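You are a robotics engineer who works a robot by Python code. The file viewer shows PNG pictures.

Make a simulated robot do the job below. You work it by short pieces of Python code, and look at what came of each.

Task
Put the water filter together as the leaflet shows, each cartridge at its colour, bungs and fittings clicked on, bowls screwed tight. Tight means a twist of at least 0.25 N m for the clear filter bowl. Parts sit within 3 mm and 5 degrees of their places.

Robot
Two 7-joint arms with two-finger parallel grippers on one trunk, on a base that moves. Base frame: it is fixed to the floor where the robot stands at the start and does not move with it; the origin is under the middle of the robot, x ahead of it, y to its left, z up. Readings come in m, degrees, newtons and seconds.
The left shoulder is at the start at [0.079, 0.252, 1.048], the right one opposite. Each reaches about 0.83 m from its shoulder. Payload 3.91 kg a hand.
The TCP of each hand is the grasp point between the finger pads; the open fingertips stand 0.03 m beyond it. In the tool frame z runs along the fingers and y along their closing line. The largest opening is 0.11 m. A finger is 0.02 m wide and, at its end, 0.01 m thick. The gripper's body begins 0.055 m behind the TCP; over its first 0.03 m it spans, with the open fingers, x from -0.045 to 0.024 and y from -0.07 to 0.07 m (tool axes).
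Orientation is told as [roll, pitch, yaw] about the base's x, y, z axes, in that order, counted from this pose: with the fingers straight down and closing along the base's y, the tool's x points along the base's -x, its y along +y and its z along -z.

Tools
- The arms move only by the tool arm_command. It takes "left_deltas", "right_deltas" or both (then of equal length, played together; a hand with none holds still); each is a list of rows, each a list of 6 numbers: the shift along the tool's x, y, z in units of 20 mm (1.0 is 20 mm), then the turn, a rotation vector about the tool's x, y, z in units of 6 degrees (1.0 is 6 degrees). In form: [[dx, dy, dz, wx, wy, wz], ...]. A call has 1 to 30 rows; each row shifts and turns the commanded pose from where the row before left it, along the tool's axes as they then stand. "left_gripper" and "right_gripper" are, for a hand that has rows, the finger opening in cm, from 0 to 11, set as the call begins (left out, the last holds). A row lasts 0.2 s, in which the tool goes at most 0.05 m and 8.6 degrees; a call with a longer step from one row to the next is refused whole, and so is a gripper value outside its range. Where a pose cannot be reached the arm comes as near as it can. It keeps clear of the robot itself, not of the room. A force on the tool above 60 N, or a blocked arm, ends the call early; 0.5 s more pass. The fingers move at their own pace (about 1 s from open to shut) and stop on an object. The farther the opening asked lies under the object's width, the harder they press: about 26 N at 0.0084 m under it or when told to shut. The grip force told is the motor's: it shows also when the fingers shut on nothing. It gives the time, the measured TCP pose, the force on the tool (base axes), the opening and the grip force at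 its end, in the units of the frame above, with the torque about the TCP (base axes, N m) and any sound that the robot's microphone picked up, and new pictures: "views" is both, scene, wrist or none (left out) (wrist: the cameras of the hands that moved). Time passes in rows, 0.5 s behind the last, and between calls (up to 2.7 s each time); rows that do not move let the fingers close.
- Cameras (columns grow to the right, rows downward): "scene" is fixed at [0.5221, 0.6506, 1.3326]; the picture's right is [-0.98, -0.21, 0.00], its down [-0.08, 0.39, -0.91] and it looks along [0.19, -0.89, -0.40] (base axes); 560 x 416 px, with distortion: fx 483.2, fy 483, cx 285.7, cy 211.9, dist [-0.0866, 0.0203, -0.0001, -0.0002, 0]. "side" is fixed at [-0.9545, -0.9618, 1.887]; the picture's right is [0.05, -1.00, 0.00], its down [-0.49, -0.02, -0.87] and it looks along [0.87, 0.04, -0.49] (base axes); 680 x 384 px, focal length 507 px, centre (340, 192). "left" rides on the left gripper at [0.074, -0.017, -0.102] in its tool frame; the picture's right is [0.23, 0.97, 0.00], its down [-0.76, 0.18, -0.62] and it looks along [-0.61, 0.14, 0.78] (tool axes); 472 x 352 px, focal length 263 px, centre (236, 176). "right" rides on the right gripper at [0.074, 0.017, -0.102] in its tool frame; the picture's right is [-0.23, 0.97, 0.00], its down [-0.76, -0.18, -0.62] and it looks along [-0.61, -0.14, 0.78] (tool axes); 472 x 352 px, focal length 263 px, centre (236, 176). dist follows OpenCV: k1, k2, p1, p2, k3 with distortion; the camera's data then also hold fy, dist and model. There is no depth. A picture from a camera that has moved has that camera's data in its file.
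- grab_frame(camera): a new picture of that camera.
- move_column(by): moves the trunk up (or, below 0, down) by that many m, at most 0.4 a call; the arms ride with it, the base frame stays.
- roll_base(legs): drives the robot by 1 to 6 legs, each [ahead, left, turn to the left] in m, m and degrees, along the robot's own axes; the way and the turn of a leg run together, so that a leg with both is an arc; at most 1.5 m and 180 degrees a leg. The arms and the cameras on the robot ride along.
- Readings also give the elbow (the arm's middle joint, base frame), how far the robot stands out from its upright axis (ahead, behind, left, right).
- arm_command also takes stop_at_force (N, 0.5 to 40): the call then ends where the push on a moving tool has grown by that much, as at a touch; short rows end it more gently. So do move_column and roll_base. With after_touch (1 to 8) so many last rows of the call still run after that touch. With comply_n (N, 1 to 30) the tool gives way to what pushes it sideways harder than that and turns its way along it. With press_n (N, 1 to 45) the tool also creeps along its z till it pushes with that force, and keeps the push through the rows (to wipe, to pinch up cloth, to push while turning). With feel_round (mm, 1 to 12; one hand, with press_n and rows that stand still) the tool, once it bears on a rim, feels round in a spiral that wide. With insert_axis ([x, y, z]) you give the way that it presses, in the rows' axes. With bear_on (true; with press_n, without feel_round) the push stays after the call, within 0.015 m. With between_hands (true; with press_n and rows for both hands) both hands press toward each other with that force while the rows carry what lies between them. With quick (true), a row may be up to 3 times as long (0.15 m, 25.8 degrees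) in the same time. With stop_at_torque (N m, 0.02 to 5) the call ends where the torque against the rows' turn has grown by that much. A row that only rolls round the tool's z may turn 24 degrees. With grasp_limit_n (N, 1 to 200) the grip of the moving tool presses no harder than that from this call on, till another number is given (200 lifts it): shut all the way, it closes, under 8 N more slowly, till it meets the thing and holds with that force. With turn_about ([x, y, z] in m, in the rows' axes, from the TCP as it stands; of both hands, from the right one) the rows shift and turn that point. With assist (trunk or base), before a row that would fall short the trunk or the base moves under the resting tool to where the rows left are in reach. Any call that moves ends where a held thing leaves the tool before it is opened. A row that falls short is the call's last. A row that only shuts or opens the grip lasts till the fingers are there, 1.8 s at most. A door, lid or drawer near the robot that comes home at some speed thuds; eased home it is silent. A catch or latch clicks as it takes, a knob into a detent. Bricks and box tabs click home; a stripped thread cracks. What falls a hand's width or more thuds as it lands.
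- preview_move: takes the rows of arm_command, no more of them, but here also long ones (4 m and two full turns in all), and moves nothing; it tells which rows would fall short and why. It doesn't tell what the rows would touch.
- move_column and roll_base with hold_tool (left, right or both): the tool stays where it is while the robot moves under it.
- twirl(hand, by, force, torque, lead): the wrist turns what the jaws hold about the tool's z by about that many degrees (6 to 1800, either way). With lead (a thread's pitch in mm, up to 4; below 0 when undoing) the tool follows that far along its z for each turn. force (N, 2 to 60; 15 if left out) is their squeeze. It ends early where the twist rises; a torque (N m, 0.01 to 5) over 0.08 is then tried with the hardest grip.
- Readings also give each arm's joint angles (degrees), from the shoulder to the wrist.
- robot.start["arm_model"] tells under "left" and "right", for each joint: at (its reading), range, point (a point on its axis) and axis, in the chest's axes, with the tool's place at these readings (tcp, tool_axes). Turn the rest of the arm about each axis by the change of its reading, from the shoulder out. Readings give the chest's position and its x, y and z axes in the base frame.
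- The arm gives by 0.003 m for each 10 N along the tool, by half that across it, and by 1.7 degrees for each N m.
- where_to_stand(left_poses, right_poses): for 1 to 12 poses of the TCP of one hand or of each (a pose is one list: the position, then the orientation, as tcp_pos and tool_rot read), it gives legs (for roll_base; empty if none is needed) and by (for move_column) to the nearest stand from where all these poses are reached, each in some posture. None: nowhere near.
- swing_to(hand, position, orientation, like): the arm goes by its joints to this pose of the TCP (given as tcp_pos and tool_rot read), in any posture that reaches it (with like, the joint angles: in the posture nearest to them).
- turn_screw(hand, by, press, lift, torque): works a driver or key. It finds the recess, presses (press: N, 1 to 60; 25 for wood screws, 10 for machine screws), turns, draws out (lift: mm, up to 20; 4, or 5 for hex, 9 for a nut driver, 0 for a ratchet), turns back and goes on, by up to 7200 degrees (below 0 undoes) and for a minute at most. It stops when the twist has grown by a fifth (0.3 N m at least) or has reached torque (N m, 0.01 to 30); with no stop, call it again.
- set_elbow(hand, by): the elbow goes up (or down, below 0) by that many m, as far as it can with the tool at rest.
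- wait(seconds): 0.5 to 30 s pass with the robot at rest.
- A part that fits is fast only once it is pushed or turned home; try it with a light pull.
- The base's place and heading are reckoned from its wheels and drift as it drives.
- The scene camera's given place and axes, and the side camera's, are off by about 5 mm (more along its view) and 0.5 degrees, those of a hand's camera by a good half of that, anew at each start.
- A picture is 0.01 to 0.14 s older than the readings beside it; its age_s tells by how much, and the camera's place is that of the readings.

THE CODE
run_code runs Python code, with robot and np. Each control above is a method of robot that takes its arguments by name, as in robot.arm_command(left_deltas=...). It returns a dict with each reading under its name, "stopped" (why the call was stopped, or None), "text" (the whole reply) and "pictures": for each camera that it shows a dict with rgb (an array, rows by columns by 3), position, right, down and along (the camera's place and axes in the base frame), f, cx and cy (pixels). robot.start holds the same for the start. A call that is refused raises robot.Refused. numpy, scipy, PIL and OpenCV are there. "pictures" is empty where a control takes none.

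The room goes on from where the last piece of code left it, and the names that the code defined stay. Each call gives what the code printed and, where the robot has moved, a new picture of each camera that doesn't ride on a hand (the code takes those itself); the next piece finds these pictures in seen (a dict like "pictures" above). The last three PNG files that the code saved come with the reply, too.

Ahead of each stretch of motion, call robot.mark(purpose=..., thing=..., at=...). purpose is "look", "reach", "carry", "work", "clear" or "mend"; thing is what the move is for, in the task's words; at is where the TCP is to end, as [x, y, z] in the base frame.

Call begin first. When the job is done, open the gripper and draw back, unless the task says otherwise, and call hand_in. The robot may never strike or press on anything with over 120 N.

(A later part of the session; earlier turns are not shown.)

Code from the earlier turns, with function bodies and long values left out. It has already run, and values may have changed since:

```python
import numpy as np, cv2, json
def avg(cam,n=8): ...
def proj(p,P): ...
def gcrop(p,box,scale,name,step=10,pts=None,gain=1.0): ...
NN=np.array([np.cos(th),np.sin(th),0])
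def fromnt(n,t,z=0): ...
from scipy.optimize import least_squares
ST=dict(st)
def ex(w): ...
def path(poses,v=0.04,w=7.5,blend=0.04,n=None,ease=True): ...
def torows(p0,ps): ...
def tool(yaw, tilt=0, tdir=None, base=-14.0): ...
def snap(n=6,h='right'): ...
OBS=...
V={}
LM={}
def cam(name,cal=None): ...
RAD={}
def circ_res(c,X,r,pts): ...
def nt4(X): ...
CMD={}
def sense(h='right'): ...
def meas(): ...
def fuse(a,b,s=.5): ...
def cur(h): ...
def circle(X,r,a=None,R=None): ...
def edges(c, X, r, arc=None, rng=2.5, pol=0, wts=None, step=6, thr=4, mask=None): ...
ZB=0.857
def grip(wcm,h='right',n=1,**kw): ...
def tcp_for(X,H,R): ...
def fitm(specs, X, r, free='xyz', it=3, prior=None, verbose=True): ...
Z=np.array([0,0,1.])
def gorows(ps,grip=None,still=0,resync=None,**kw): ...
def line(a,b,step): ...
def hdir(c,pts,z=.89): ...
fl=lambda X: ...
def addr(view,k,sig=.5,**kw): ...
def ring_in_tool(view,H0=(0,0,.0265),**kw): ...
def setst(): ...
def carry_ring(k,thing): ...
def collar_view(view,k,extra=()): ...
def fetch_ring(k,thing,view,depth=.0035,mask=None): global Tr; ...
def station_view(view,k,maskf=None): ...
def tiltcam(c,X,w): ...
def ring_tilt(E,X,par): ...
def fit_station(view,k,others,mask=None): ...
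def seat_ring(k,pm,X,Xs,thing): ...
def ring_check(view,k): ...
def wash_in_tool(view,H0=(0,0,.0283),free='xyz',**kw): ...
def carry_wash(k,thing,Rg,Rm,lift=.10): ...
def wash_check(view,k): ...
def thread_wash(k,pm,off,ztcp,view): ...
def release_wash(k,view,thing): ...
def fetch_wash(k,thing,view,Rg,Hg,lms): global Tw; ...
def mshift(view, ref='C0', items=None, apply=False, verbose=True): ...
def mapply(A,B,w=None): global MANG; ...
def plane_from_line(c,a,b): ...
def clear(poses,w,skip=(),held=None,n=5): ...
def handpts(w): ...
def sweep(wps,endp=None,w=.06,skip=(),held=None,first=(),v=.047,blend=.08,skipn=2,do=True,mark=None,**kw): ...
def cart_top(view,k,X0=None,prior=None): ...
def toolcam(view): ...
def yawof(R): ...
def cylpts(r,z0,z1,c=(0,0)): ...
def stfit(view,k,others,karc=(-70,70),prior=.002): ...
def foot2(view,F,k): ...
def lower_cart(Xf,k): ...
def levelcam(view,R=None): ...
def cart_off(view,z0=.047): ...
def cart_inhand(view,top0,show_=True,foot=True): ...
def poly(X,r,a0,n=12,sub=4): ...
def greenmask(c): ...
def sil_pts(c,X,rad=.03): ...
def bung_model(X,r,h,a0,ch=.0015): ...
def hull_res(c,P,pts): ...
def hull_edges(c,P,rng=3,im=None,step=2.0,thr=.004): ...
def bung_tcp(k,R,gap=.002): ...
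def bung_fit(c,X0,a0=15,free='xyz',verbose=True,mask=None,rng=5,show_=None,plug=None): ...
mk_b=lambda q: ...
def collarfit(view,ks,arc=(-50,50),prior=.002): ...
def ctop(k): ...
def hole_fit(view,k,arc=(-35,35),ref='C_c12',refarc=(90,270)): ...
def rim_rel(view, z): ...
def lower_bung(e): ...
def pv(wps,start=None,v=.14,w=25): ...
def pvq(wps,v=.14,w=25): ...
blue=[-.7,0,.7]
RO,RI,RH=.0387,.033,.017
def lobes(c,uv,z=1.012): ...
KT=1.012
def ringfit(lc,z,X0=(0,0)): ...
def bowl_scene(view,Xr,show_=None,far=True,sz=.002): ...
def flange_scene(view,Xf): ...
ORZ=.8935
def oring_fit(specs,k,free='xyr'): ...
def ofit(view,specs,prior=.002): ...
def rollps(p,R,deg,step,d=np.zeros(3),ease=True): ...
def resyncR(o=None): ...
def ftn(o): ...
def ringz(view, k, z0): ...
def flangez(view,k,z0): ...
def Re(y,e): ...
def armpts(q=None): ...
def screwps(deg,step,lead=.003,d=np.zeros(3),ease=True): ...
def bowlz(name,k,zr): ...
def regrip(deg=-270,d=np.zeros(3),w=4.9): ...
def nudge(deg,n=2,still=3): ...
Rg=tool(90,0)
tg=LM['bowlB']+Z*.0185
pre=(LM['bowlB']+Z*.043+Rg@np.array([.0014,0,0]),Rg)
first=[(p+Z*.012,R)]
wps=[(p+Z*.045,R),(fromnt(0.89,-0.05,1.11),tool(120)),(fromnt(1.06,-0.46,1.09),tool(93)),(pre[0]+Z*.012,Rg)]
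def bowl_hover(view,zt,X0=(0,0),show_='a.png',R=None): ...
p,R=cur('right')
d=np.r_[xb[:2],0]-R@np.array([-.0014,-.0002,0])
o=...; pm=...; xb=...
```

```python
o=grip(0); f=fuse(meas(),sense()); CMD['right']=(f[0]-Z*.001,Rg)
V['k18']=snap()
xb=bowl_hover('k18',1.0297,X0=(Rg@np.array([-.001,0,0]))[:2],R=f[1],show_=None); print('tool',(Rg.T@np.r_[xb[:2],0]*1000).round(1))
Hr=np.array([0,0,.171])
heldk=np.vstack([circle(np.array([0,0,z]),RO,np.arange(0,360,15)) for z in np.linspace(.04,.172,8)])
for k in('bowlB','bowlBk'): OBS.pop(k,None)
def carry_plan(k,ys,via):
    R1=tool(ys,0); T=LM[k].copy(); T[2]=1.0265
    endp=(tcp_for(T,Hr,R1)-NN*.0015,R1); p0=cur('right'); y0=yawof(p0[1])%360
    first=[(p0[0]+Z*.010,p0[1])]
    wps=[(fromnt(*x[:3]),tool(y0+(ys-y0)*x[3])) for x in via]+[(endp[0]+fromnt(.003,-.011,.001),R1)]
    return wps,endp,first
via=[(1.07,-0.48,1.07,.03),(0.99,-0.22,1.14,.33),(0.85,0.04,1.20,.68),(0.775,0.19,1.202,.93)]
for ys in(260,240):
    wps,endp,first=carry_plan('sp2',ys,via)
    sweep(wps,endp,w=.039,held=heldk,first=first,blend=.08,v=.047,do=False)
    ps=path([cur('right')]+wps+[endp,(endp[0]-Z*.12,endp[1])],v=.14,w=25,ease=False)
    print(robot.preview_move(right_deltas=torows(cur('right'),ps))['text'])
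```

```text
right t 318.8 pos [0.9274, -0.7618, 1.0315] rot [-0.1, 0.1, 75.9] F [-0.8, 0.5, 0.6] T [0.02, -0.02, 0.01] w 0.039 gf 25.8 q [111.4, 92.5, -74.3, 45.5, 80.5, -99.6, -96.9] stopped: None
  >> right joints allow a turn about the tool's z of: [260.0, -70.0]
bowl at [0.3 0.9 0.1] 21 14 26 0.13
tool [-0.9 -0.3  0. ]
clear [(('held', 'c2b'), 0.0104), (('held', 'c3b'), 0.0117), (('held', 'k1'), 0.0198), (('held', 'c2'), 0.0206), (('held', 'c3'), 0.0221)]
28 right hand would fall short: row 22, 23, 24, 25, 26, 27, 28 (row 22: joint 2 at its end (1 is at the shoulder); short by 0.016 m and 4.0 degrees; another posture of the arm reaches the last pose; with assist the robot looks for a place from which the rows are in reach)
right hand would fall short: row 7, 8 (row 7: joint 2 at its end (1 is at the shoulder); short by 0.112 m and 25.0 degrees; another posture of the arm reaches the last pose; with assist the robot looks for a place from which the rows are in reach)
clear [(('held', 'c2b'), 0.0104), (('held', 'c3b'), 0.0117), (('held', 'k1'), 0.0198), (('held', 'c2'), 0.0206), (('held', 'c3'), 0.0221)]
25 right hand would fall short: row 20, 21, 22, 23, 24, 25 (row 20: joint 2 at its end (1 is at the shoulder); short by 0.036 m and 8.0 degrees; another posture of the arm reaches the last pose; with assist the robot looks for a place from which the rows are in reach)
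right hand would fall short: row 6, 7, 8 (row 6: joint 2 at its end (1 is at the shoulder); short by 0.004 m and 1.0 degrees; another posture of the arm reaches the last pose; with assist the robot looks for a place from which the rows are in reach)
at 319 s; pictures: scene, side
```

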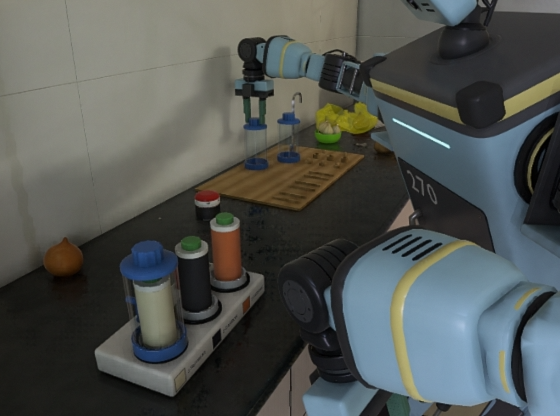

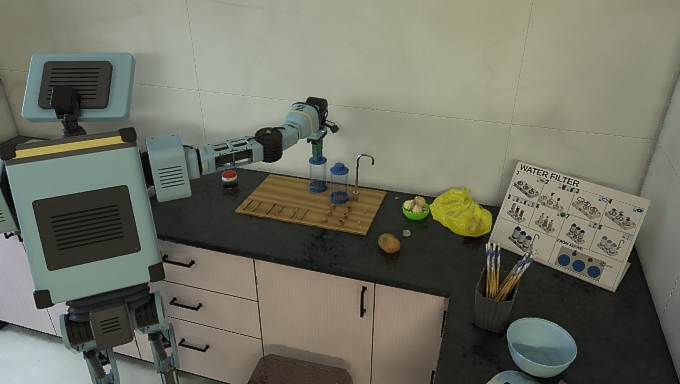

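```python
for ys in(210,195,180):
    wps,endp,first=carry_plan('sp2',ys,via)
    sweep(wps,endp,w=.039,held=heldk,first=first,blend=.08,v=.047,do=False)
    for y2 in(ys+45,ys+65):
        ps=path([cur('right')]+wps+[endp],v=.07,w=12,ease=False)+path([endp,(endp[0]-Z*.11,tool(y2))],v=.02,w=8)
        print(' ',y2,len(ps),robot.preview_move(right_deltas=torows(cur('right'),ps)[:30])['text'][:150])
```

```text
clear [(('held', 'c2b'), 0.0104), (('held', 'c3b'), 0.0117), (('held', 'k1'), 0.0198), (('held', 'c2'), 0.0206), (('held', 'c3'), 0.0221)]
23 right hand would fall short: row 18, 19, 20, 21, 22, 23 (row 18: joint 2 at its end (1 is at the shoulder); short by 0.02 m and 3.0 degrees; another posture of the arm reaches the last pose; with assist the robot looks for a place from which the rows are in reach)
  255 20 right hand would fall short: row 12, 13, 14, 15, 16, 17, 18, 19, 20 (row 12: joint 2 at its end (1 is at the shoulder); short by 0.065 m and 12.0 degr
  275 23 right hand would fall short: row 12, 13, 14, 15, 16, 17, 18, 19, 20, 21, 22, 23 (row 12: joint 2 at its end (1 is at the shoulder); short by 0.065 m a
clear [(('held', 'c2b'), 0.0104), (('held', 'c3b'), 0.0117), (('held', 'k1'), 0.0198), (('held', 'c2'), 0.0206), (('held', 'c3'), 0.0221)]
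23 right hand would fall short: row 18, 19, 20, 21, 22, 23 (row 18: joint 2 at its end (1 is at the shoulder); short by 0.019 m and 3.0 degrees; another posture of the arm reaches the last pose; with assist the robot looks for a place from which the rows are in reach)
  240 20 right hand would fall short: row 12, 13, 14, 15, 16, 17, 18, 19, 20 (row 12: joint 2 at its end (1 is at the shoulder); short by 0.065 m and 10.0 degr
  260 23 right hand would fall short: row 12, 13, 14, 15, 16, 17, 18, 19, 20, 21, 22, 23 (row 12: joint 2 at its end (1 is at the shoulder); short by 0.065 m a
clear [(('held', 'c2b'), 0.0104), (('held', 'c3b'), 0.0117), (('held', 'k1'), 0.0198), (('held', 'c2'), 0.0206), (('held', 'c3'), 0.0221)]
23 right hand would fall short: row 18, 19, 20, 21, 22, 23 (row 18: joint 2 at its end (1 is at the shoulder); short by 0.019 m and 2.0 degrees; another posture of the arm reaches the last pose; with assist the robot looks for a place from which the rows are in reach)
  225 20 right hand would fall short: row 12, 13, 14, 15, 16, 17, 18, 19, 20 (row 12: joint 2 at its end (1 is at the shoulder); short by 0.065 m and 8.0 degre
  245 23 right hand would fall short: row 12, 13, 14, 15, 16, 17, 18, 19, 20, 21, 22, 23 (row 12: joint 2 at its end (1 is at the shoulder); short by 0.065 m a
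at 319 s; pictures: scene, side
```

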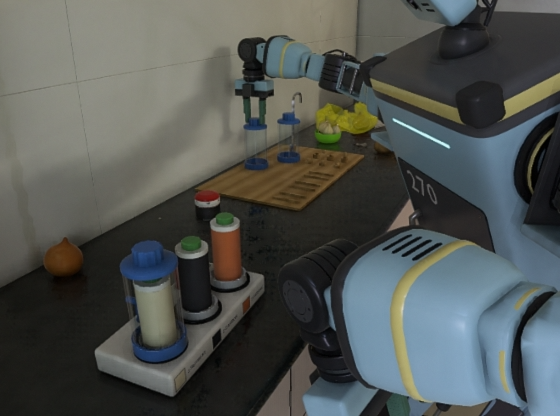

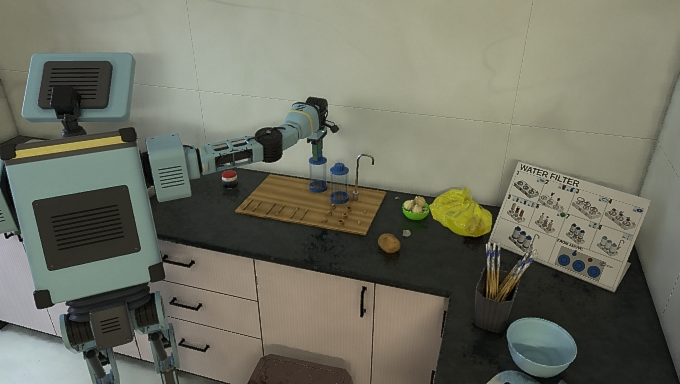

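```python
def rowsfor(wps,endp,first,v=.047,blend=.08):
    ps=list(first)+path([first[-1]]+wps,v=v,blend=blend); ps+=line(ps[-1],endp,.006); return ps
def okp(ps): 
    t=robot.preview_move(right_deltas=torows(cur('right'),ps)[:30])['text']; return 'every' in t,t
VI={'a':[(1.07,-0.48,1.07,.03),(1.0,-0.22,1.10,.33),(0.90,0.10,1.15,.68),(0.81,0.22,1.202,.93)],
    'b':[(1.07,-0.48,1.07,.03),(1.03,-0.22,1.10,.33),(0.95,0.12,1.16,.68),(0.84,0.24,1.202,.93)],
    'c':[(1.07,-0.48,1.06,.03),(0.98,-0.22,1.09,.33),(0.87,0.03,1.11,.6),(0.83,0.17,1.2,.9)],
    'd':[(1.07,-0.48,1.07,.03),(0.98,-0.22,1.10,.15),(0.86,0.05,1.15,.5),(0.80,0.19,1.202,.9)],
    'e':[(1.07,-0.48,1.07,.03),(0.98,-0.22,1.10,.5),(0.86,0.05,1.15,.85),(0.80,0.19,1.202,.98)]}
for nm,vi in VI.items():
    for ys in(180,220,255):
        wps,endp,first=carry_plan('sp2',ys,vi); wps[-1]=(endp[0]+fromnt(.009,-.006,.001),endp[1])
        ps=rowsfor(wps,endp,first); ok,t=okp(ps)
        print(nm,ys,len(ps),ok,'' if ok else t[28:130])
```

```text
a 180 23 True 
a 220 24 True 
a 255 27 True 
b 180 24 True 
b 220 25 True 
b 255 27 True 
c 180 23 True 
c 220 24 True 
c 255 27 True 
d 180 24 True 
d 220 27 True 
d 255 30 True 
e 180 23 True 
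e 220 25 True 
e 255 28 True
at 319 s; pictures: scene, side
```

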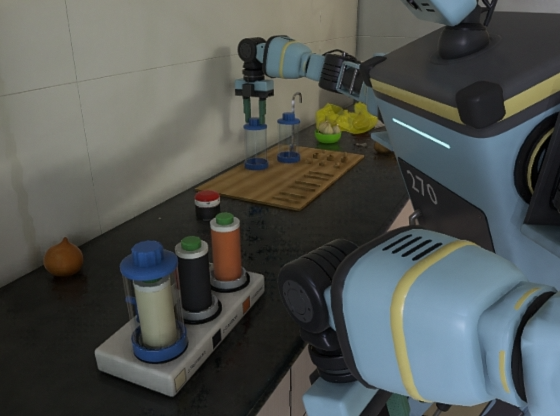

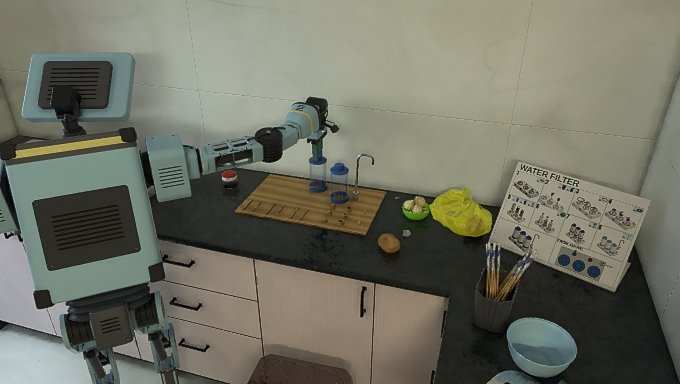

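```python
vi=[(1.07,-0.48,1.07,.03),(1.0,-0.22,1.105,.33),(0.905,0.10,1.16,.68),(0.815,0.225,1.204,.93)]
wps,endp,first=carry_plan('sp2',255,vi); wps[-1]=(endp[0]+fromnt(.010,-.005,.001),endp[1])
ps=path([cur('right')]+wps+[endp],v=.07,w=12,ease=False)+path([endp,(endp[0]-Z*.125,endp[1])],v=.02,w=8)
ok,t=okp(ps); print(t)
if ok:
    o=sweep(wps,endp,w=.039,held=heldk,first=first,blend=.07,v=.047,mark=('carry','clear filter bowl',np.r_[endp[0][:2],1.077]))
    if o:
        V['k19']=snap(); V['C_k19']=avg('scene',10); pm=fuse(meas(),sense())
        gcrop(cam('k19'),(0,0,472,352),2,'a.png',step=40)
        Xr=bowl_scene('C_k19',pm[0]+pm[1]@Hr,'b.png'); print((nt4(Xr-LM['sp2'])*1000).round(1))
```

```text
every row is in reach
clear [(('held', 'c2b'), 0.0108), (('held', 'k1'), 0.0198), (('held', 'c2'), 0.0208), (('body', 'wall'), 0.0235), (('held', 'board'), 0.0299)]
27 every row is in reach
right t 324.6 pos [0.7899, 0.0689, 1.1957] rot [0.2, -0.3, -119.2] F [1.0, -0.5, -1.7] T [0.0, 0.03, 0.01] w 0.039 gf 25.9 q [136.3, 11.2, -85.6, 74.5, 109.8, -104.2, -147.3] stopped: None
  >> right joints allow a turn about the tool's z of: [320.0, -20.0]
  rows 27 read-cmd [ 3.5  1.8 -2.1] [-0.3  -0.03 -0.2 ] nt [0.7491 0.257  1.1954]
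scene ring [0.7514 0.2563 1.0222] 29 28 0.22
[  4.4   1.1 107.3]
at 325 s; pictures: scene, side, a.png, b.png
```

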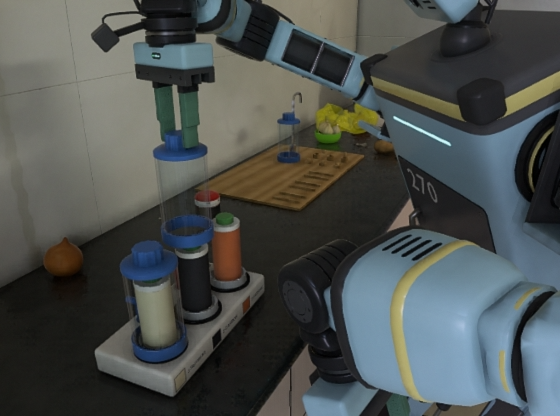

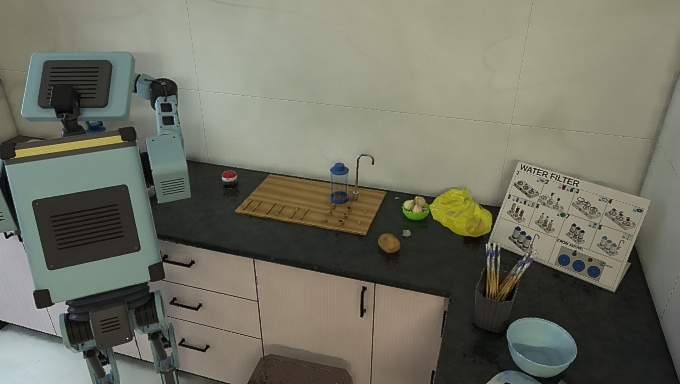

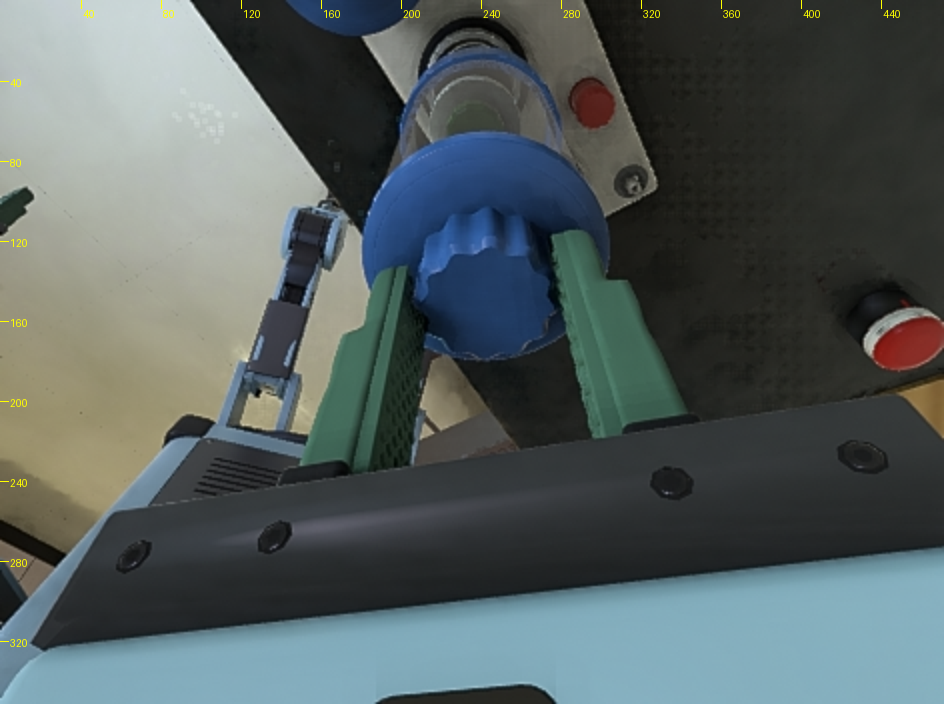

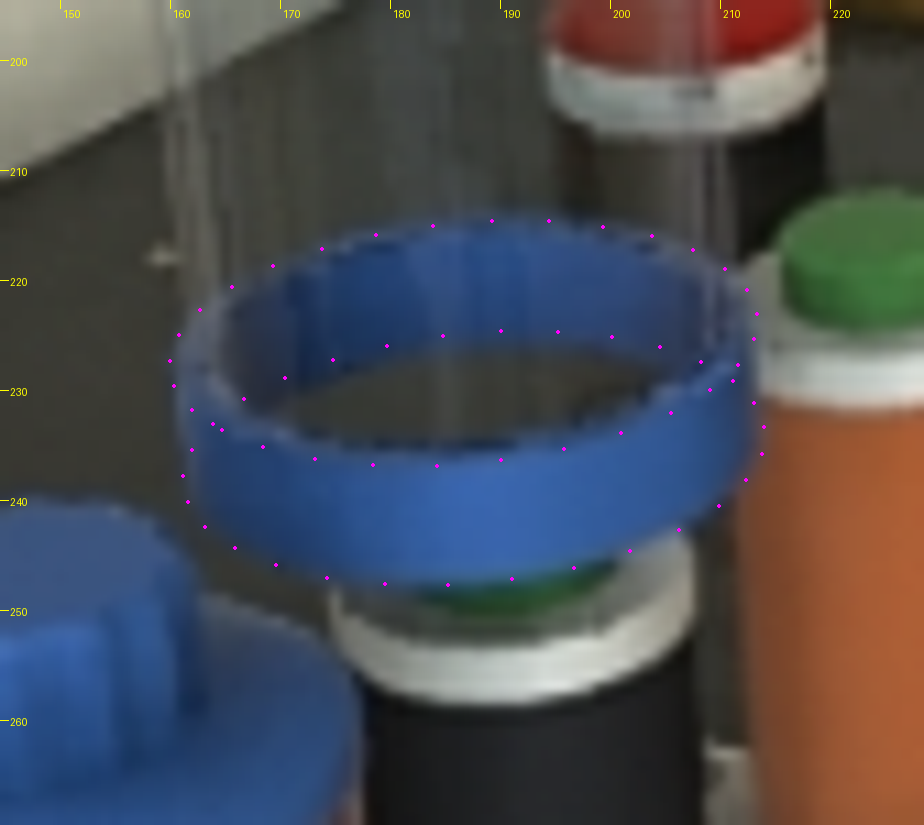

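```python
p,R=cur('right')
e=fromnt(.004,.0014)
a=(p-e-Z*.004,R); tgt=(p-e-Z*.108,R)
ps=[a]+path([a,(tgt[0]+Z*.008,R)],v=.022)+line((tgt[0]+Z*.008,R),tgt,.004)
ok,t=okp(ps); print(t)
if ok:
    o=gorows(ps); pm=fuse(meas(),sense())
    V['k20']=snap(); V['k20']['m']=pm[0]; V['C_k20']=avg('scene',10)
    gcrop(cam('k20'),(140,0,380,130),5,'a.png',step=20,gain=1.4)
    Xr=bowl_scene('C_k20',pm[0]+pm[1]@Hr,'b.png',far=False); print((nt4(Xr-LM['sp2'])*1000).round(1))
```

```text
every row is in reach
right t 326.7 pos [0.7852, 0.069, 1.0871] rot [0.2, -0.3, -119.2] F [-0.5, -0.4, -2.2] T [0.01, -0.03, -0.02] w 0.039 gf 25.9 q [128.8, 14.6, -91.2, 85.9, 104.2, -93.8, -142.5] stopped: None
  >> right joints allow a turn about the tool's z of: [340.0, -30.0]
  rows 9 read-cmd [ 3.6  1.7 -3. ] [-0.3   0.01 -0.21] nt [0.7452 0.2555 1.0865]
scene ring [0.7459 0.2562 0.9155] 26 2 0.18
[-1.2  1.   0.6]
at 327 s; pictures: scene, side, a.png, b.png
```

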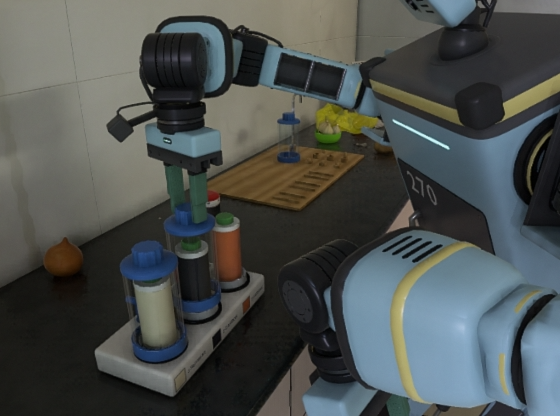

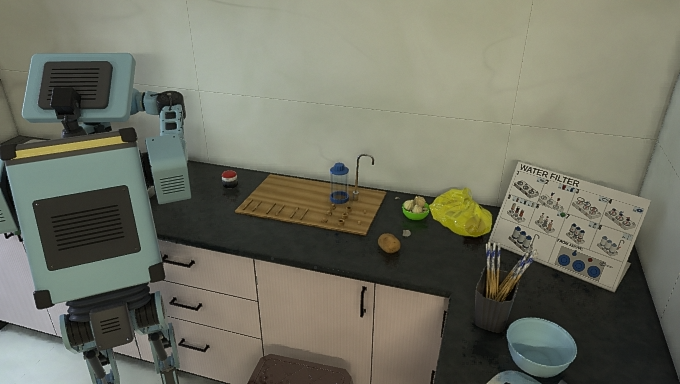

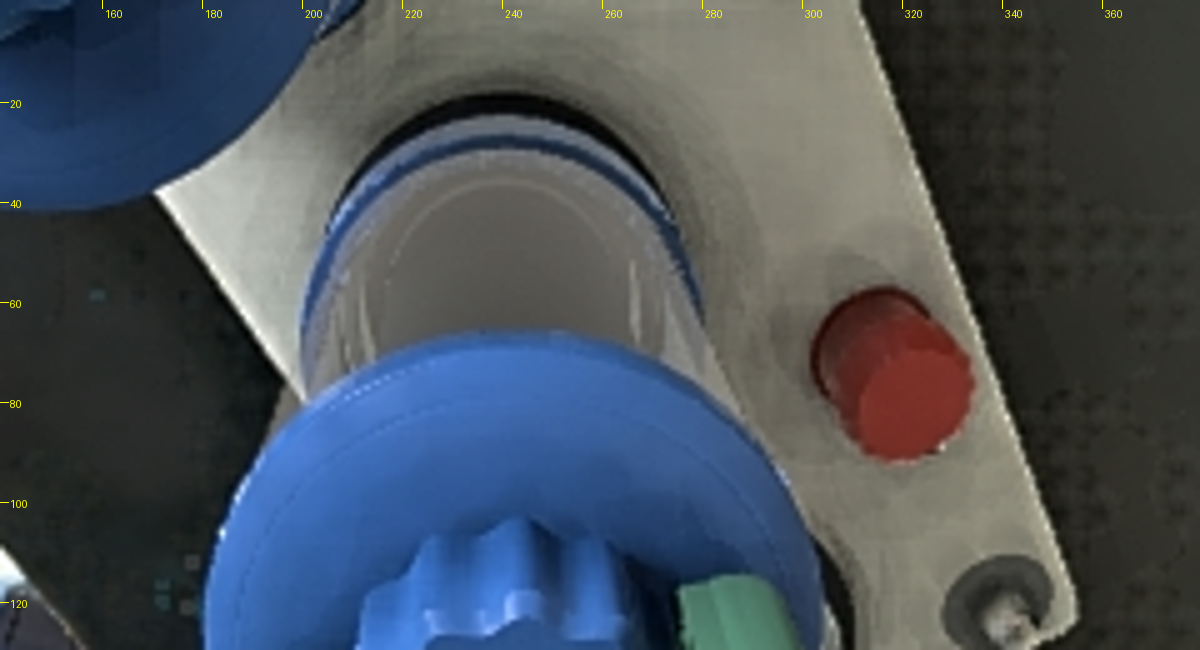

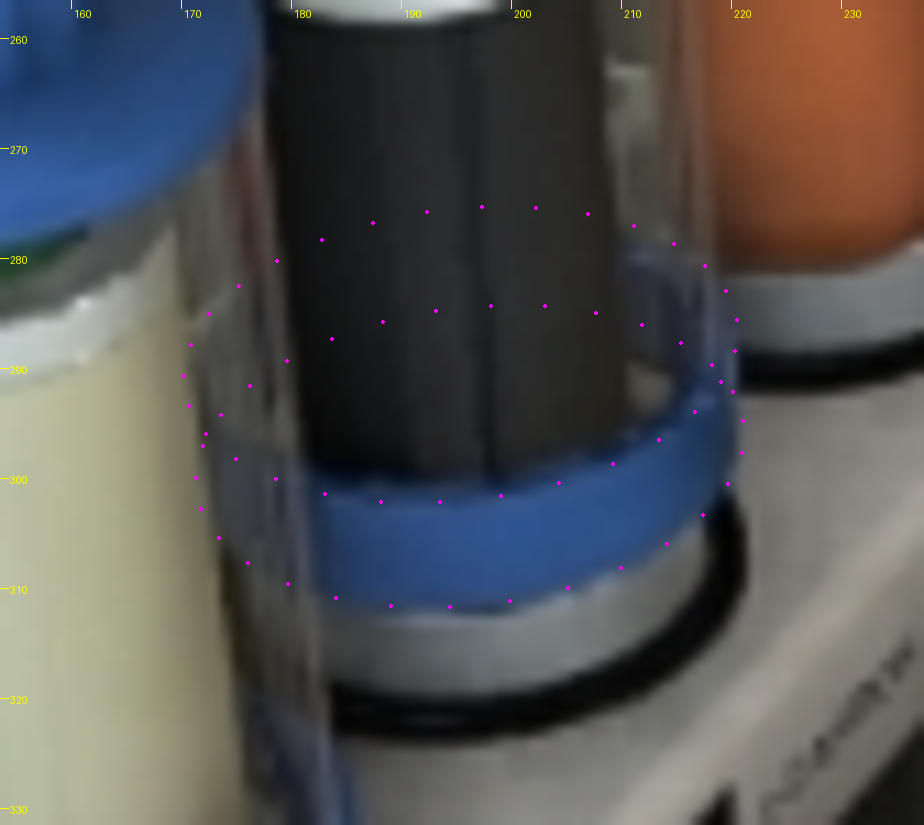

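```python
def ring_vs_oring(view,k,zr,pm,arc=(-50,50)):
    lc=levelcam(view,pm[1]); zt=pm[0][2]
    Xo,r,E1=fitm([(lc,dict(rng=4,arc=arc,pol=1,step=4))],np.array([0,0,ORZ-zt]),RAD['or'+k],free='xy',verbose=False)
    Xr,r,E2=fitm([(lc,dict(rng=3,arc=arc,pol=-1,step=4))],np.r_[Xo[:2],zr-zt],RO,free='xy',verbose=False)
    col=Xo+(LM[k]-LM['o'+k])*[1,1,0]; e=(Xr-col)*[1,1,0]
    print('collar from tcp',(nt4(col)*1000).round(1),'ring',(nt4(Xr)*1000).round(1),'ring-collar',(nt4(e)*1000).round(1),len(E1[0]),len(E2[0]),'| collar in tool',(pm[1].T@col*1000).round(1))
    return e,col
pm4=(fromnt(.7374,.3545,1.0837),tool(180,0)); ring_vs_oring('k4','sp1',.916,pm4); ring_vs_oring('k5','sp1',.9056,(fromnt(0,0,1.0739),tool(180,0)))
e,col=ring_vs_oring('k20','sp2',.9158,pm)
if np.linalg.norm(e)<.0025:
    p,R=cur('right'); z0=pm[0][2]
    a=(p-e*.8-Z*.003,R); b=(a[0]-Z*.015,R)
    o=gorows([a]+line(a,b,.003),stop_at_force=4); ftn(o)
    pm=resyncR(); print('went',(z0-pm[0][2])*1000)
    V['k21']=snap(); zr=bowlz('k21','sp2',.906)
    ring_vs_oring('k21','sp2',.9056,pm)
    gcrop(cam('k21'),(140,0,380,130),5,'a.png',step=20,gain=1.4)
    gcrop(cam('C_k21'),(150,255,240,335),10,'b.png',gain=1.4)
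```

```text
collar from tcp [   0.5   -0.2 -190.2] ring [   1.3   -0.5 -167.7] ring-collar [ 0.8 -0.3  0. ] 26 25 | collar in tool [  0.5   0.2 190.2]
collar from tcp [   0.3    0.7 -180.4] ring [-1.000e-01  4.000e-01 -1.683e+02] ring-collar [-0.4 -0.3  0. ] 26 25 | collar in tool [  0.3  -0.7 180.4]
collar from tcp [  -0.4   -0.9 -193. ] ring [  -0.3   -1.6 -170.7] ring-collar [ 0.1 -0.7  0. ] 26 26 | collar in tool [-1.00e-01 -6.00e-01  1.93e+02]
right t 328.2 pos [0.7855, 0.069, 1.0783] rot [0.3, -0.3, -119.2] F [0.1, -2.6, -1.9] T [-0.05, -0.1, -0.01] w 0.039 gf 25.8 q [127.9, 14.6, -91.4, 86.2, 103.4, -93.3, -142.2] stopped: stopped in row 5 (right hand): the force on the tool changed by as much as was asked; the commanded pose now lies on the row's line, as far along as the tool got
  >> right joints allow a turn about the tool's z of: [340.0, -30.0]
  >> stopped in row 5 (right hand): the force on the tool changed by as much as was asked; the commanded pose now lies on the row's line, as far along as the tool got
  rows 6 read-cmd [3.9 1.2 6.5] [-0.36 -0.11 -0.2 ] nt [0.7454 0.2556 1.078 ]
  F nt [ 0.7 -2.5 -1.9] T nt [-0.02 -0.11 -0.01]
went 8.48349303737983
  ring, flange z (np.float64(0.9057), np.float64(1.0325))
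collar from tcp [  -0.5   -0.8 -184.5] ring [  -0.3   -1.4 -172.4] ring-collar [ 0.2 -0.6  0. ] 26 26 | collar in tool [-1.000e-01 -1.100e+00  1.845e+02]
at 328 s; pictures: scene, side, a.png, b.png
```

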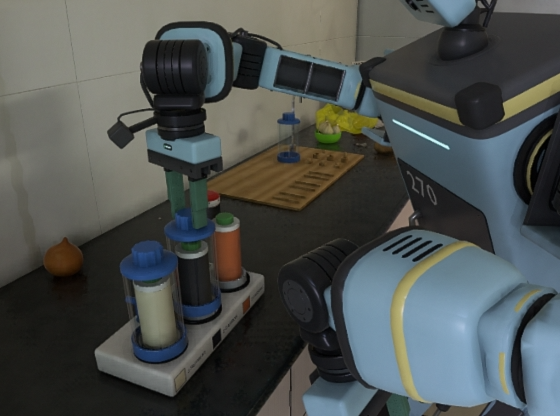

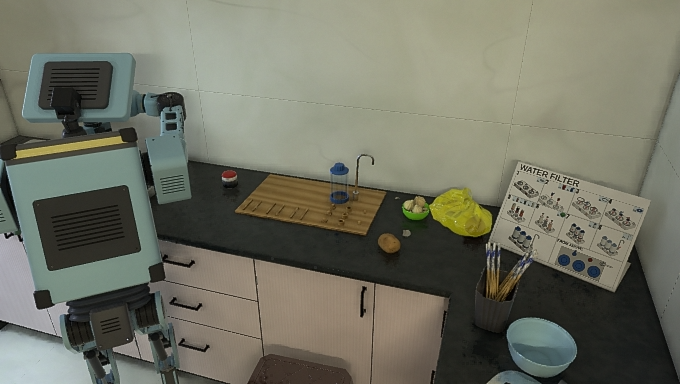

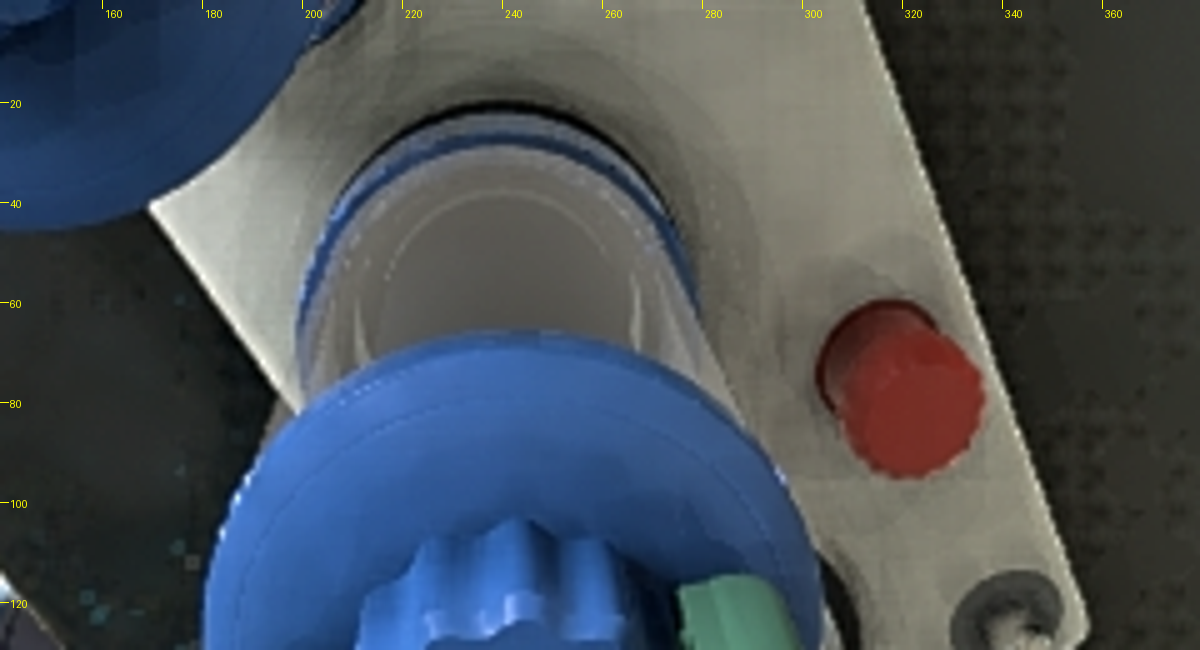

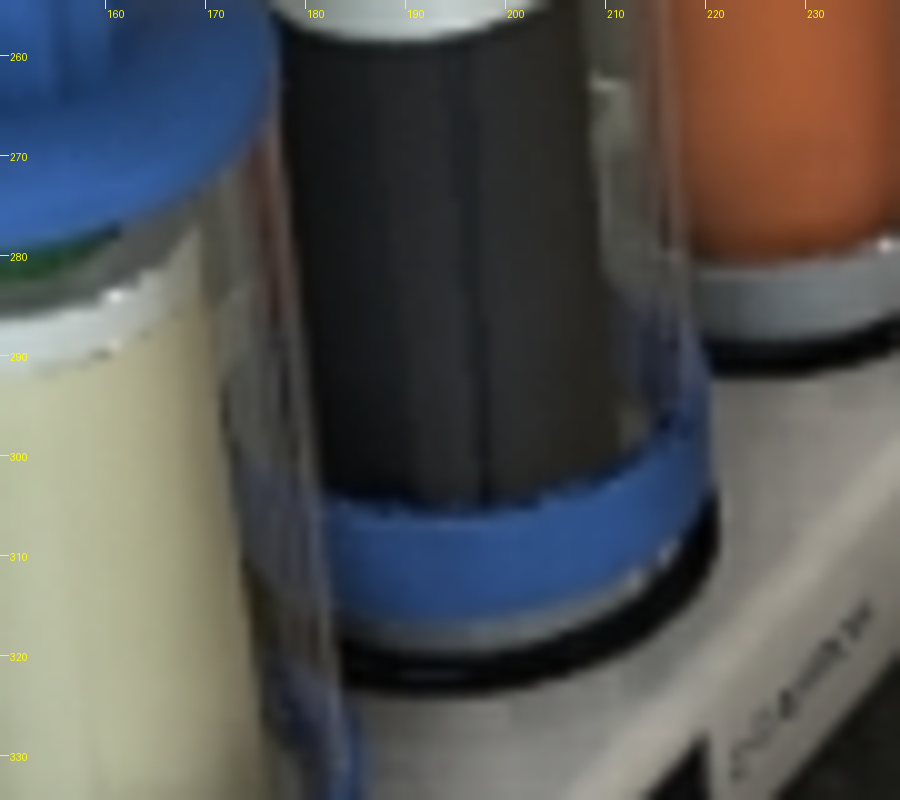

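```python
robot.mark(purpose='work',thing='clear filter bowl',at=fl(np.r_[LM['sp2'][:2],1.069]))
TURN=0
def stroke(deg,step=22,d=np.zeros(3),tq=.12):
    global TURN
    y0=yawof(fuse(meas(),sense())[1]); z0=cur('right')[0][2]
    o=gorows(screwps(deg,step,d=d),stop_at_torque=tq); ftn(o); f=resyncR()
    TURN+=(y0-yawof(f[1])+20)%360-20; print('  TURN',round(TURN,1),'dz',((f[0][2]-z0)*1000).round(1),'elbow',nt4(np.array(ST['right_elbow']))); return o
def fcorr(o,k=4.):
    F=np.array(o['right_contact_force'])*[1,1,0]; return np.clip(F/k,-.0015*1000,.0015*1000)/1000*(np.linalg.norm(F)>1.5)
o=stroke(280,d=fromnt(.0002,-.0006,-.0005))
zr=bowlz('k22','sp2',.9034)
if not o['stopped'] and zr[1]<1.031 and np.linalg.norm(o['right_contact_force'][:2])<8:
    f=regrip(-270,Z*.001+fcorr(o)*.5)
    o=stroke(270); zr=bowlz('k23','sp2',.901)
gcrop(cam('C_k23' if 'C_k23' in V else 'C_k22'),(110,180,290,380),4.5,'b.png',step=20,gain=1.3)
```

```text
right t 331.3 pos [0.7846, 0.067, 1.0753] rot [0.1, 0.2, -39.4] F [0.1, -1.5, -3.8] T [0.29, 0.03, 0.07] w 0.039 gf 26.0 q [149.0, 8.8, -121.2, 86.7, 128.3, -71.4, 127.8] stopped: None
  >> right joints allow a turn about the tool's z of: [60.0, -310.0]
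  rows 14 read-cmd [-0.   0.6 -0.1] [ 0.18  0.11 -0.16] nt [0.7456 0.2556 1.0751]
  F nt [ 0.5 -1.4 -3.8] T nt [0.27 0.1  0.07]
  TURN 280.2 dz -2.9 elbow [ 0.7839 -0.0411  1.3451]
  ring, flange z (np.float64(0.9031), np.float64(1.0302))
right t 331.8 pos [0.7851, 0.0685, 1.0758] rot [-0.1, -0.1, -39.4] F [-0.4, -0.2, -0.1] T [0.04, -0.02, 0.04] w 0.0493 gf 0.1 q [148.9, 8.5, -121.2, 86.4, 128.3, -71.8, 127.8] stopped: None
  >> right joints allow a turn about the tool's z of: [60.0, -310.0]
right t 334.9 pos [0.7848, 0.0681, 1.076] rot [0.2, -0.2, -128.9] F [0.2, 0.1, -0.7] T [-0.01, 0.0, -0.02] w 0.0493 gf 0.1 q [126.3, 14.7, -90.5, 86.4, 102.2, -93.7, -132.3] stopped: None
  >> right joints allow a turn about the tool's z of: [330.0, -40.0]
  rows 13 read-cmd [-0.6 -0.5 -1.3] [-0.24 -0.06  0.44] nt [0.745  0.2557 1.0761]
  F nt [ 0.2  0.1 -0.7] T nt [-0.01 -0.   -0.02]
right t 335.8 pos [0.7853, 0.0676, 1.0758] rot [0.2, -0.1, -129.2] F [0.0, 0.7, -0.3] T [0.0, 0.02, 0.02] w 0.0392 gf 25.6 q [126.3, 14.7, -90.5, 86.4, 102.1, -93.8, -132.1] stopped: None
  >> right joints allow a turn about the tool's z of: [330.0, -40.0]
  F nt [-0.2  0.7 -0.3] T nt [-0.    0.02  0.02]
right t 339.0 pos [0.7853, 0.0673, 1.0738] rot [0.2, 0.0, -39.0] F [2.3, -0.3, 1.1] T [0.24, 0.03, 0.05] w 0.0392 gf 25.8 q [147.4, 9.6, -119.3, 87.0, 126.0, -72.5, 128.9] stopped: None
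  >> right joints allow a turn about the tool's z of: [60.0, -310.0]
  rows 14 read-cmd [-0.1  0.2  0.4] [ 0.13 -0.14  0.09] nt [0.7458 0.2552 1.0743]
  F nt [2.3 0.3 1.1] T nt [0.23 0.09 0.05]
  TURN 550.1 dz -1.8 elbow [ 0.7941 -0.0397  1.3396]
  ring, flange z (np.float64(0.9006), np.float64(1.0281))
at 339 s; pictures: scene, side, b.png
```

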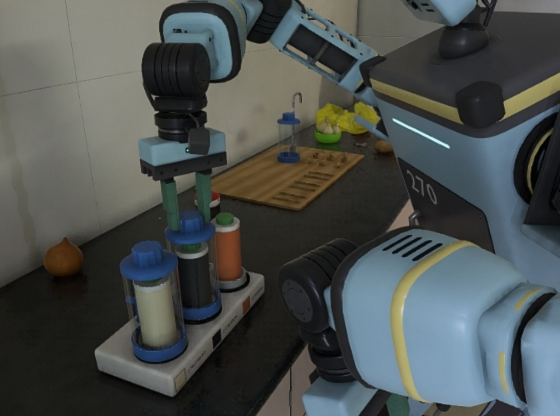

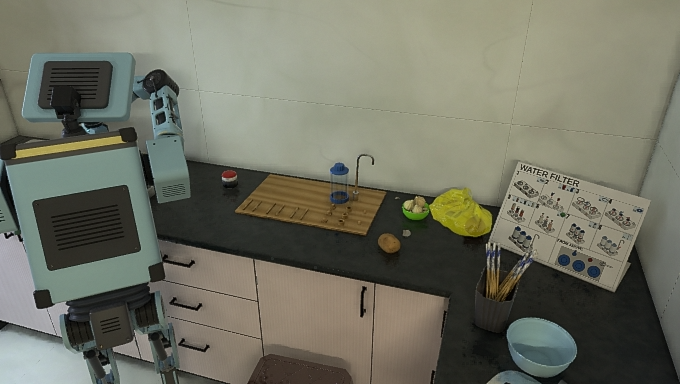

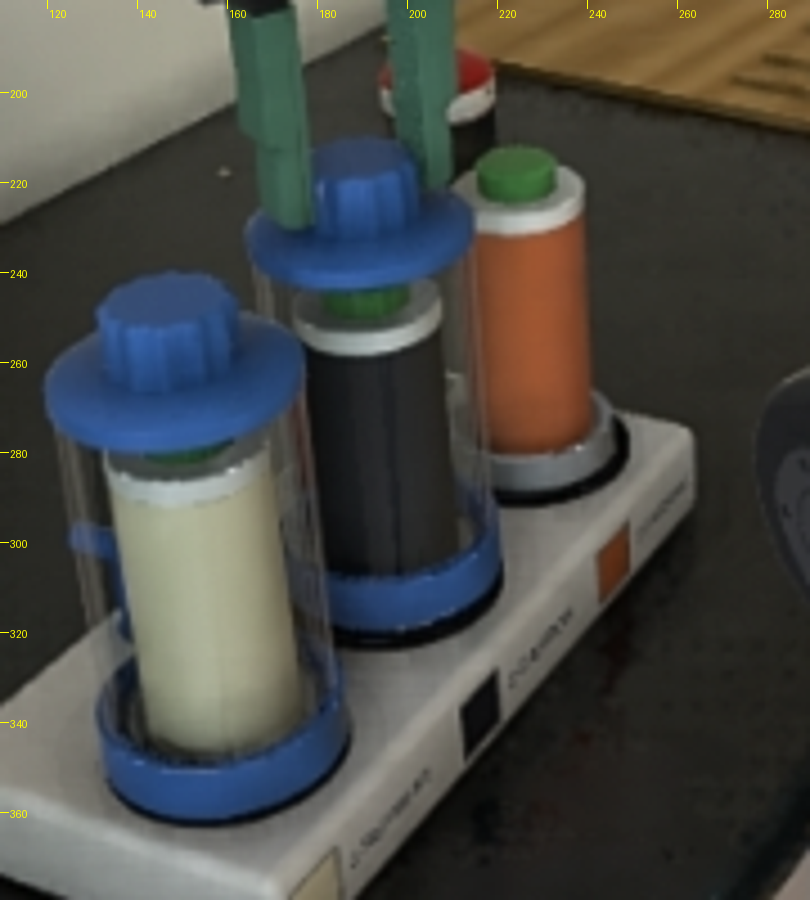

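```python
f=regrip(-270,Z*.0003)
o=stroke(270); zr=bowlz('k24','sp2',.8985)
if not o['stopped'] and abs(zr[1]-1.0258)<.0005:
    f=regrip(-270,Z*.0003)
    fast=1040-TURN
    p,R=cur('right'); y0=yawof(R)
    angs=np.cumsum([11]+[ (fast-11-12-6)/9]*9+[12,6]+[3.3]*18)
    ps=[(p-Z*.003*a/360,R@ex(np.array([0,0,np.radians(a)]))) for a in angs]
    o=gorows(ps,stop_at_torque=.15); ftn(o); f=resyncR(); TURN+=(y0-yawof(f[1]))%360; print('TURN',TURN)
    zr=bowlz('k25','sp2',.896)
    gcrop(cam('C_k25'),(110,180,290,380),4.5,'b.png',step=20,gain=1.3)
```

```text
right t 339.6 pos [0.7828, 0.0687, 1.0749] rot [-0.1, -0.5, -39.3] F [0.7, -0.3, 0.8] T [0.01, -0.03, -0.02] w 0.0491 gf 0.1 q [147.5, 9.3, -119.4, 86.8, 126.1, -72.9, 129.1] stopped: None
  >> right joints allow a turn about the tool's z of: [60.0, -310.0]
right t 342.7 pos [0.7837, 0.0681, 1.0731] rot [0.1, -0.2, -129.1] F [0.0, -0.1, 0.2] T [-0.01, -0.01, 0.01] w 0.0491 gf 0.0 q [126.6, 14.7, -91.1, 86.6, 102.5, -93.2, -131.9] stopped: None
  >> right joints allow a turn about the tool's z of: [330.0, -40.0]
  rows 13 read-cmd [-0.6  0.2 -1.7] [-0.22  0.05  0.1 ] nt [0.7435 0.2561 1.0734]
  F nt [ 0.  -0.1  0.2] T nt [-0.01 -0.01  0.01]
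right t 343.2 pos [0.7844, 0.067, 1.0736] rot [0.3, -0.2, -129.2] F [1.6, -1.6, 0.2] T [-0.04, -0.07, 0.04] w 0.039 gf 25.8 q [126.7, 14.7, -91.1, 86.5, 102.5, -93.3, -132.0] stopped: None
  >> right joints allow a turn about the tool's z of: [330.0, -40.0]
  F nt [ 1.9 -1.2  0.2] T nt [-0.02 -0.08  0.04]
right t 346.5 pos [0.7853, 0.0664, 1.0725] rot [0.1, -0.1, -39.5] F [3.2, -3.9, 2.0] T [0.25, -0.03, 0.04] w 0.039 gf 25.6 q [147.1, 9.6, -119.0, 87.0, 125.4, -72.7, 129.6] stopped: None
  >> right joints allow a turn about the tool's z of: [60.0, -310.0]
  rows 14 read-cmd [0.8 0.2 0.9] [ 0.07 -0.2  -0.29] nt [0.746  0.2551 1.0725]
  F nt [ 4. -3.  2.] T nt [0.25 0.03 0.04]
  TURN 820.4 dz -1.4 elbow [ 0.7944 -0.041   1.3355]
  ring, flange z (np.float64(0.8982), np.float64(1.0258))
right t 347.4 pos [0.7844, 0.0675, 1.0699] rot [0.2, -0.3, -39.7] F [-0.4, -0.8, -0.9] T [-0.01, -0.01, 0.04] w 0.049 gf 0.1 q [147.1, 9.5, -119.0, 86.9, 125.4, -72.7, 129.8] stopped: None
  >> right joints allow a turn about the tool's z of: [60.0, -310.0]
right t 350.6 pos [0.7843, 0.0675, 1.0698] rot [0.2, -0.1, -129.3] F [0.3, 0.2, -0.5] T [0.02, 0.03, -0.01] w 0.049 gf 0.1 q [127.4, 14.7, -91.2, 86.6, 102.7, -93.2, -131.8] stopped: None
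  >> right joints allow a turn about the tool's z of: [330.0, -40.0]
  rows 13 read-cmd [-0.8  0.2 -0.3] [-0.16 -0.09  0.43] nt [0.7441 0.2555 1.0707]
  F nt [ 0.2  0.3 -0.5] T nt [ 0.01  0.03 -0.01]
right t 351.5 pos [0.7848, 0.0672, 1.0694] rot [0.2, -0.1, -129.2] F [2.9, 0.5, 0.5] T [-0.01, 0.02, 0.03] w 0.039 gf 25.6 q [127.3, 14.8, -91.2, 86.8, 102.6, -93.2, -131.8] stopped: None
  >> right joints allow a turn about the tool's z of: [330.0, -40.0]
  F nt [2.7 1.2 0.5] T nt [-0.01  0.02  0.03]
right t 357.3 pos [0.7837, 0.0674, 1.0694] rot [0.3, 0.1, -33.0] F [-0.1, 0.5, -0.6] T [-0.04, 0.0, -0.27] w 0.039 gf 25.4 q [145.3, 10.6, -116.7, 87.3, 123.0, -74.0, 124.4] stopped: stopped in row 27 (right hand): the torque grew by the amount asked; the commanded pose is now the measured one
  >> right joints allow a turn about the tool's z of: [70.0, -300.0]
  >> stopped in row 27 (right hand): the torque grew by the amount asked; the commanded pose is now the measured one
  rows 30 read-cmd [-1.2  0.2  1.4] [ 0.25 -0.16 15.26] nt [0.7446 0.2559 1.0694]
  F nt [-0.2  0.5 -0.6] T nt [-0.04 -0.01 -0.27]
TURN 1084.1409503171212
  ring, flange z (np.float64(0.8962), np.float64(1.0236))
at 357 s; pictures: scene, side, b.png
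```

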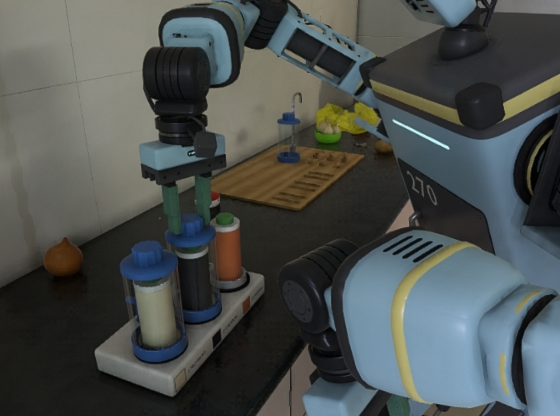

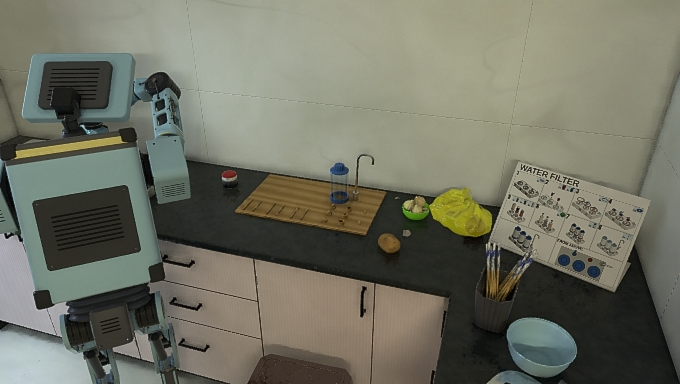

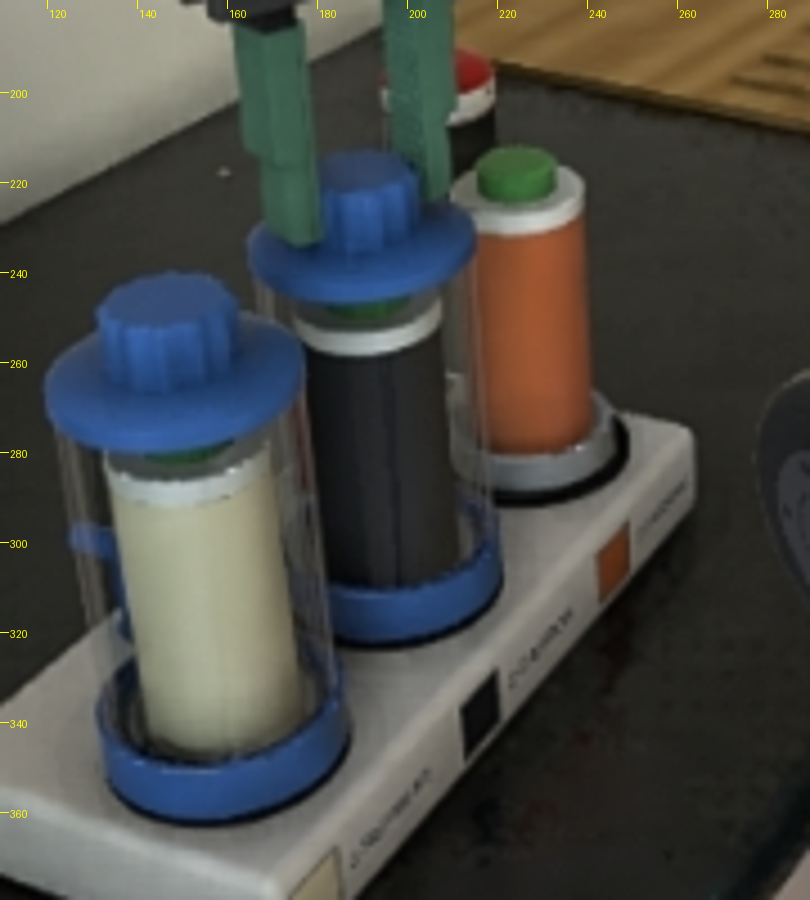

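```python
o=nudge(1.8)
T_=o['right_torque'][2]
if T_<.38: o=nudge(min(2.,(.5-T_)/.3),n=2,still=2)
```

```text
nudge 1.8 yaw -19.4 J7 124.8 F [-0.2, 0.1, 0.9] T [0.0, -0.05, 0.31] w 0.039 ['left_mean force: [0.35, 0.04, 0.07]', 'right_mean force: [0.19, 0.05, 0.34]']
nudge 0.6333333333333334 yaw -20.0 J7 125.4 F [0.2, -0.4, -0.2] T [0.03, 0.04, 0.44] w 0.039 ['left_mean force: [0.0, 0.23, -0.22]', 'right_mean force: [0.73, -0.27, 0.25]']
at 359 s; pictures: scene, side
```

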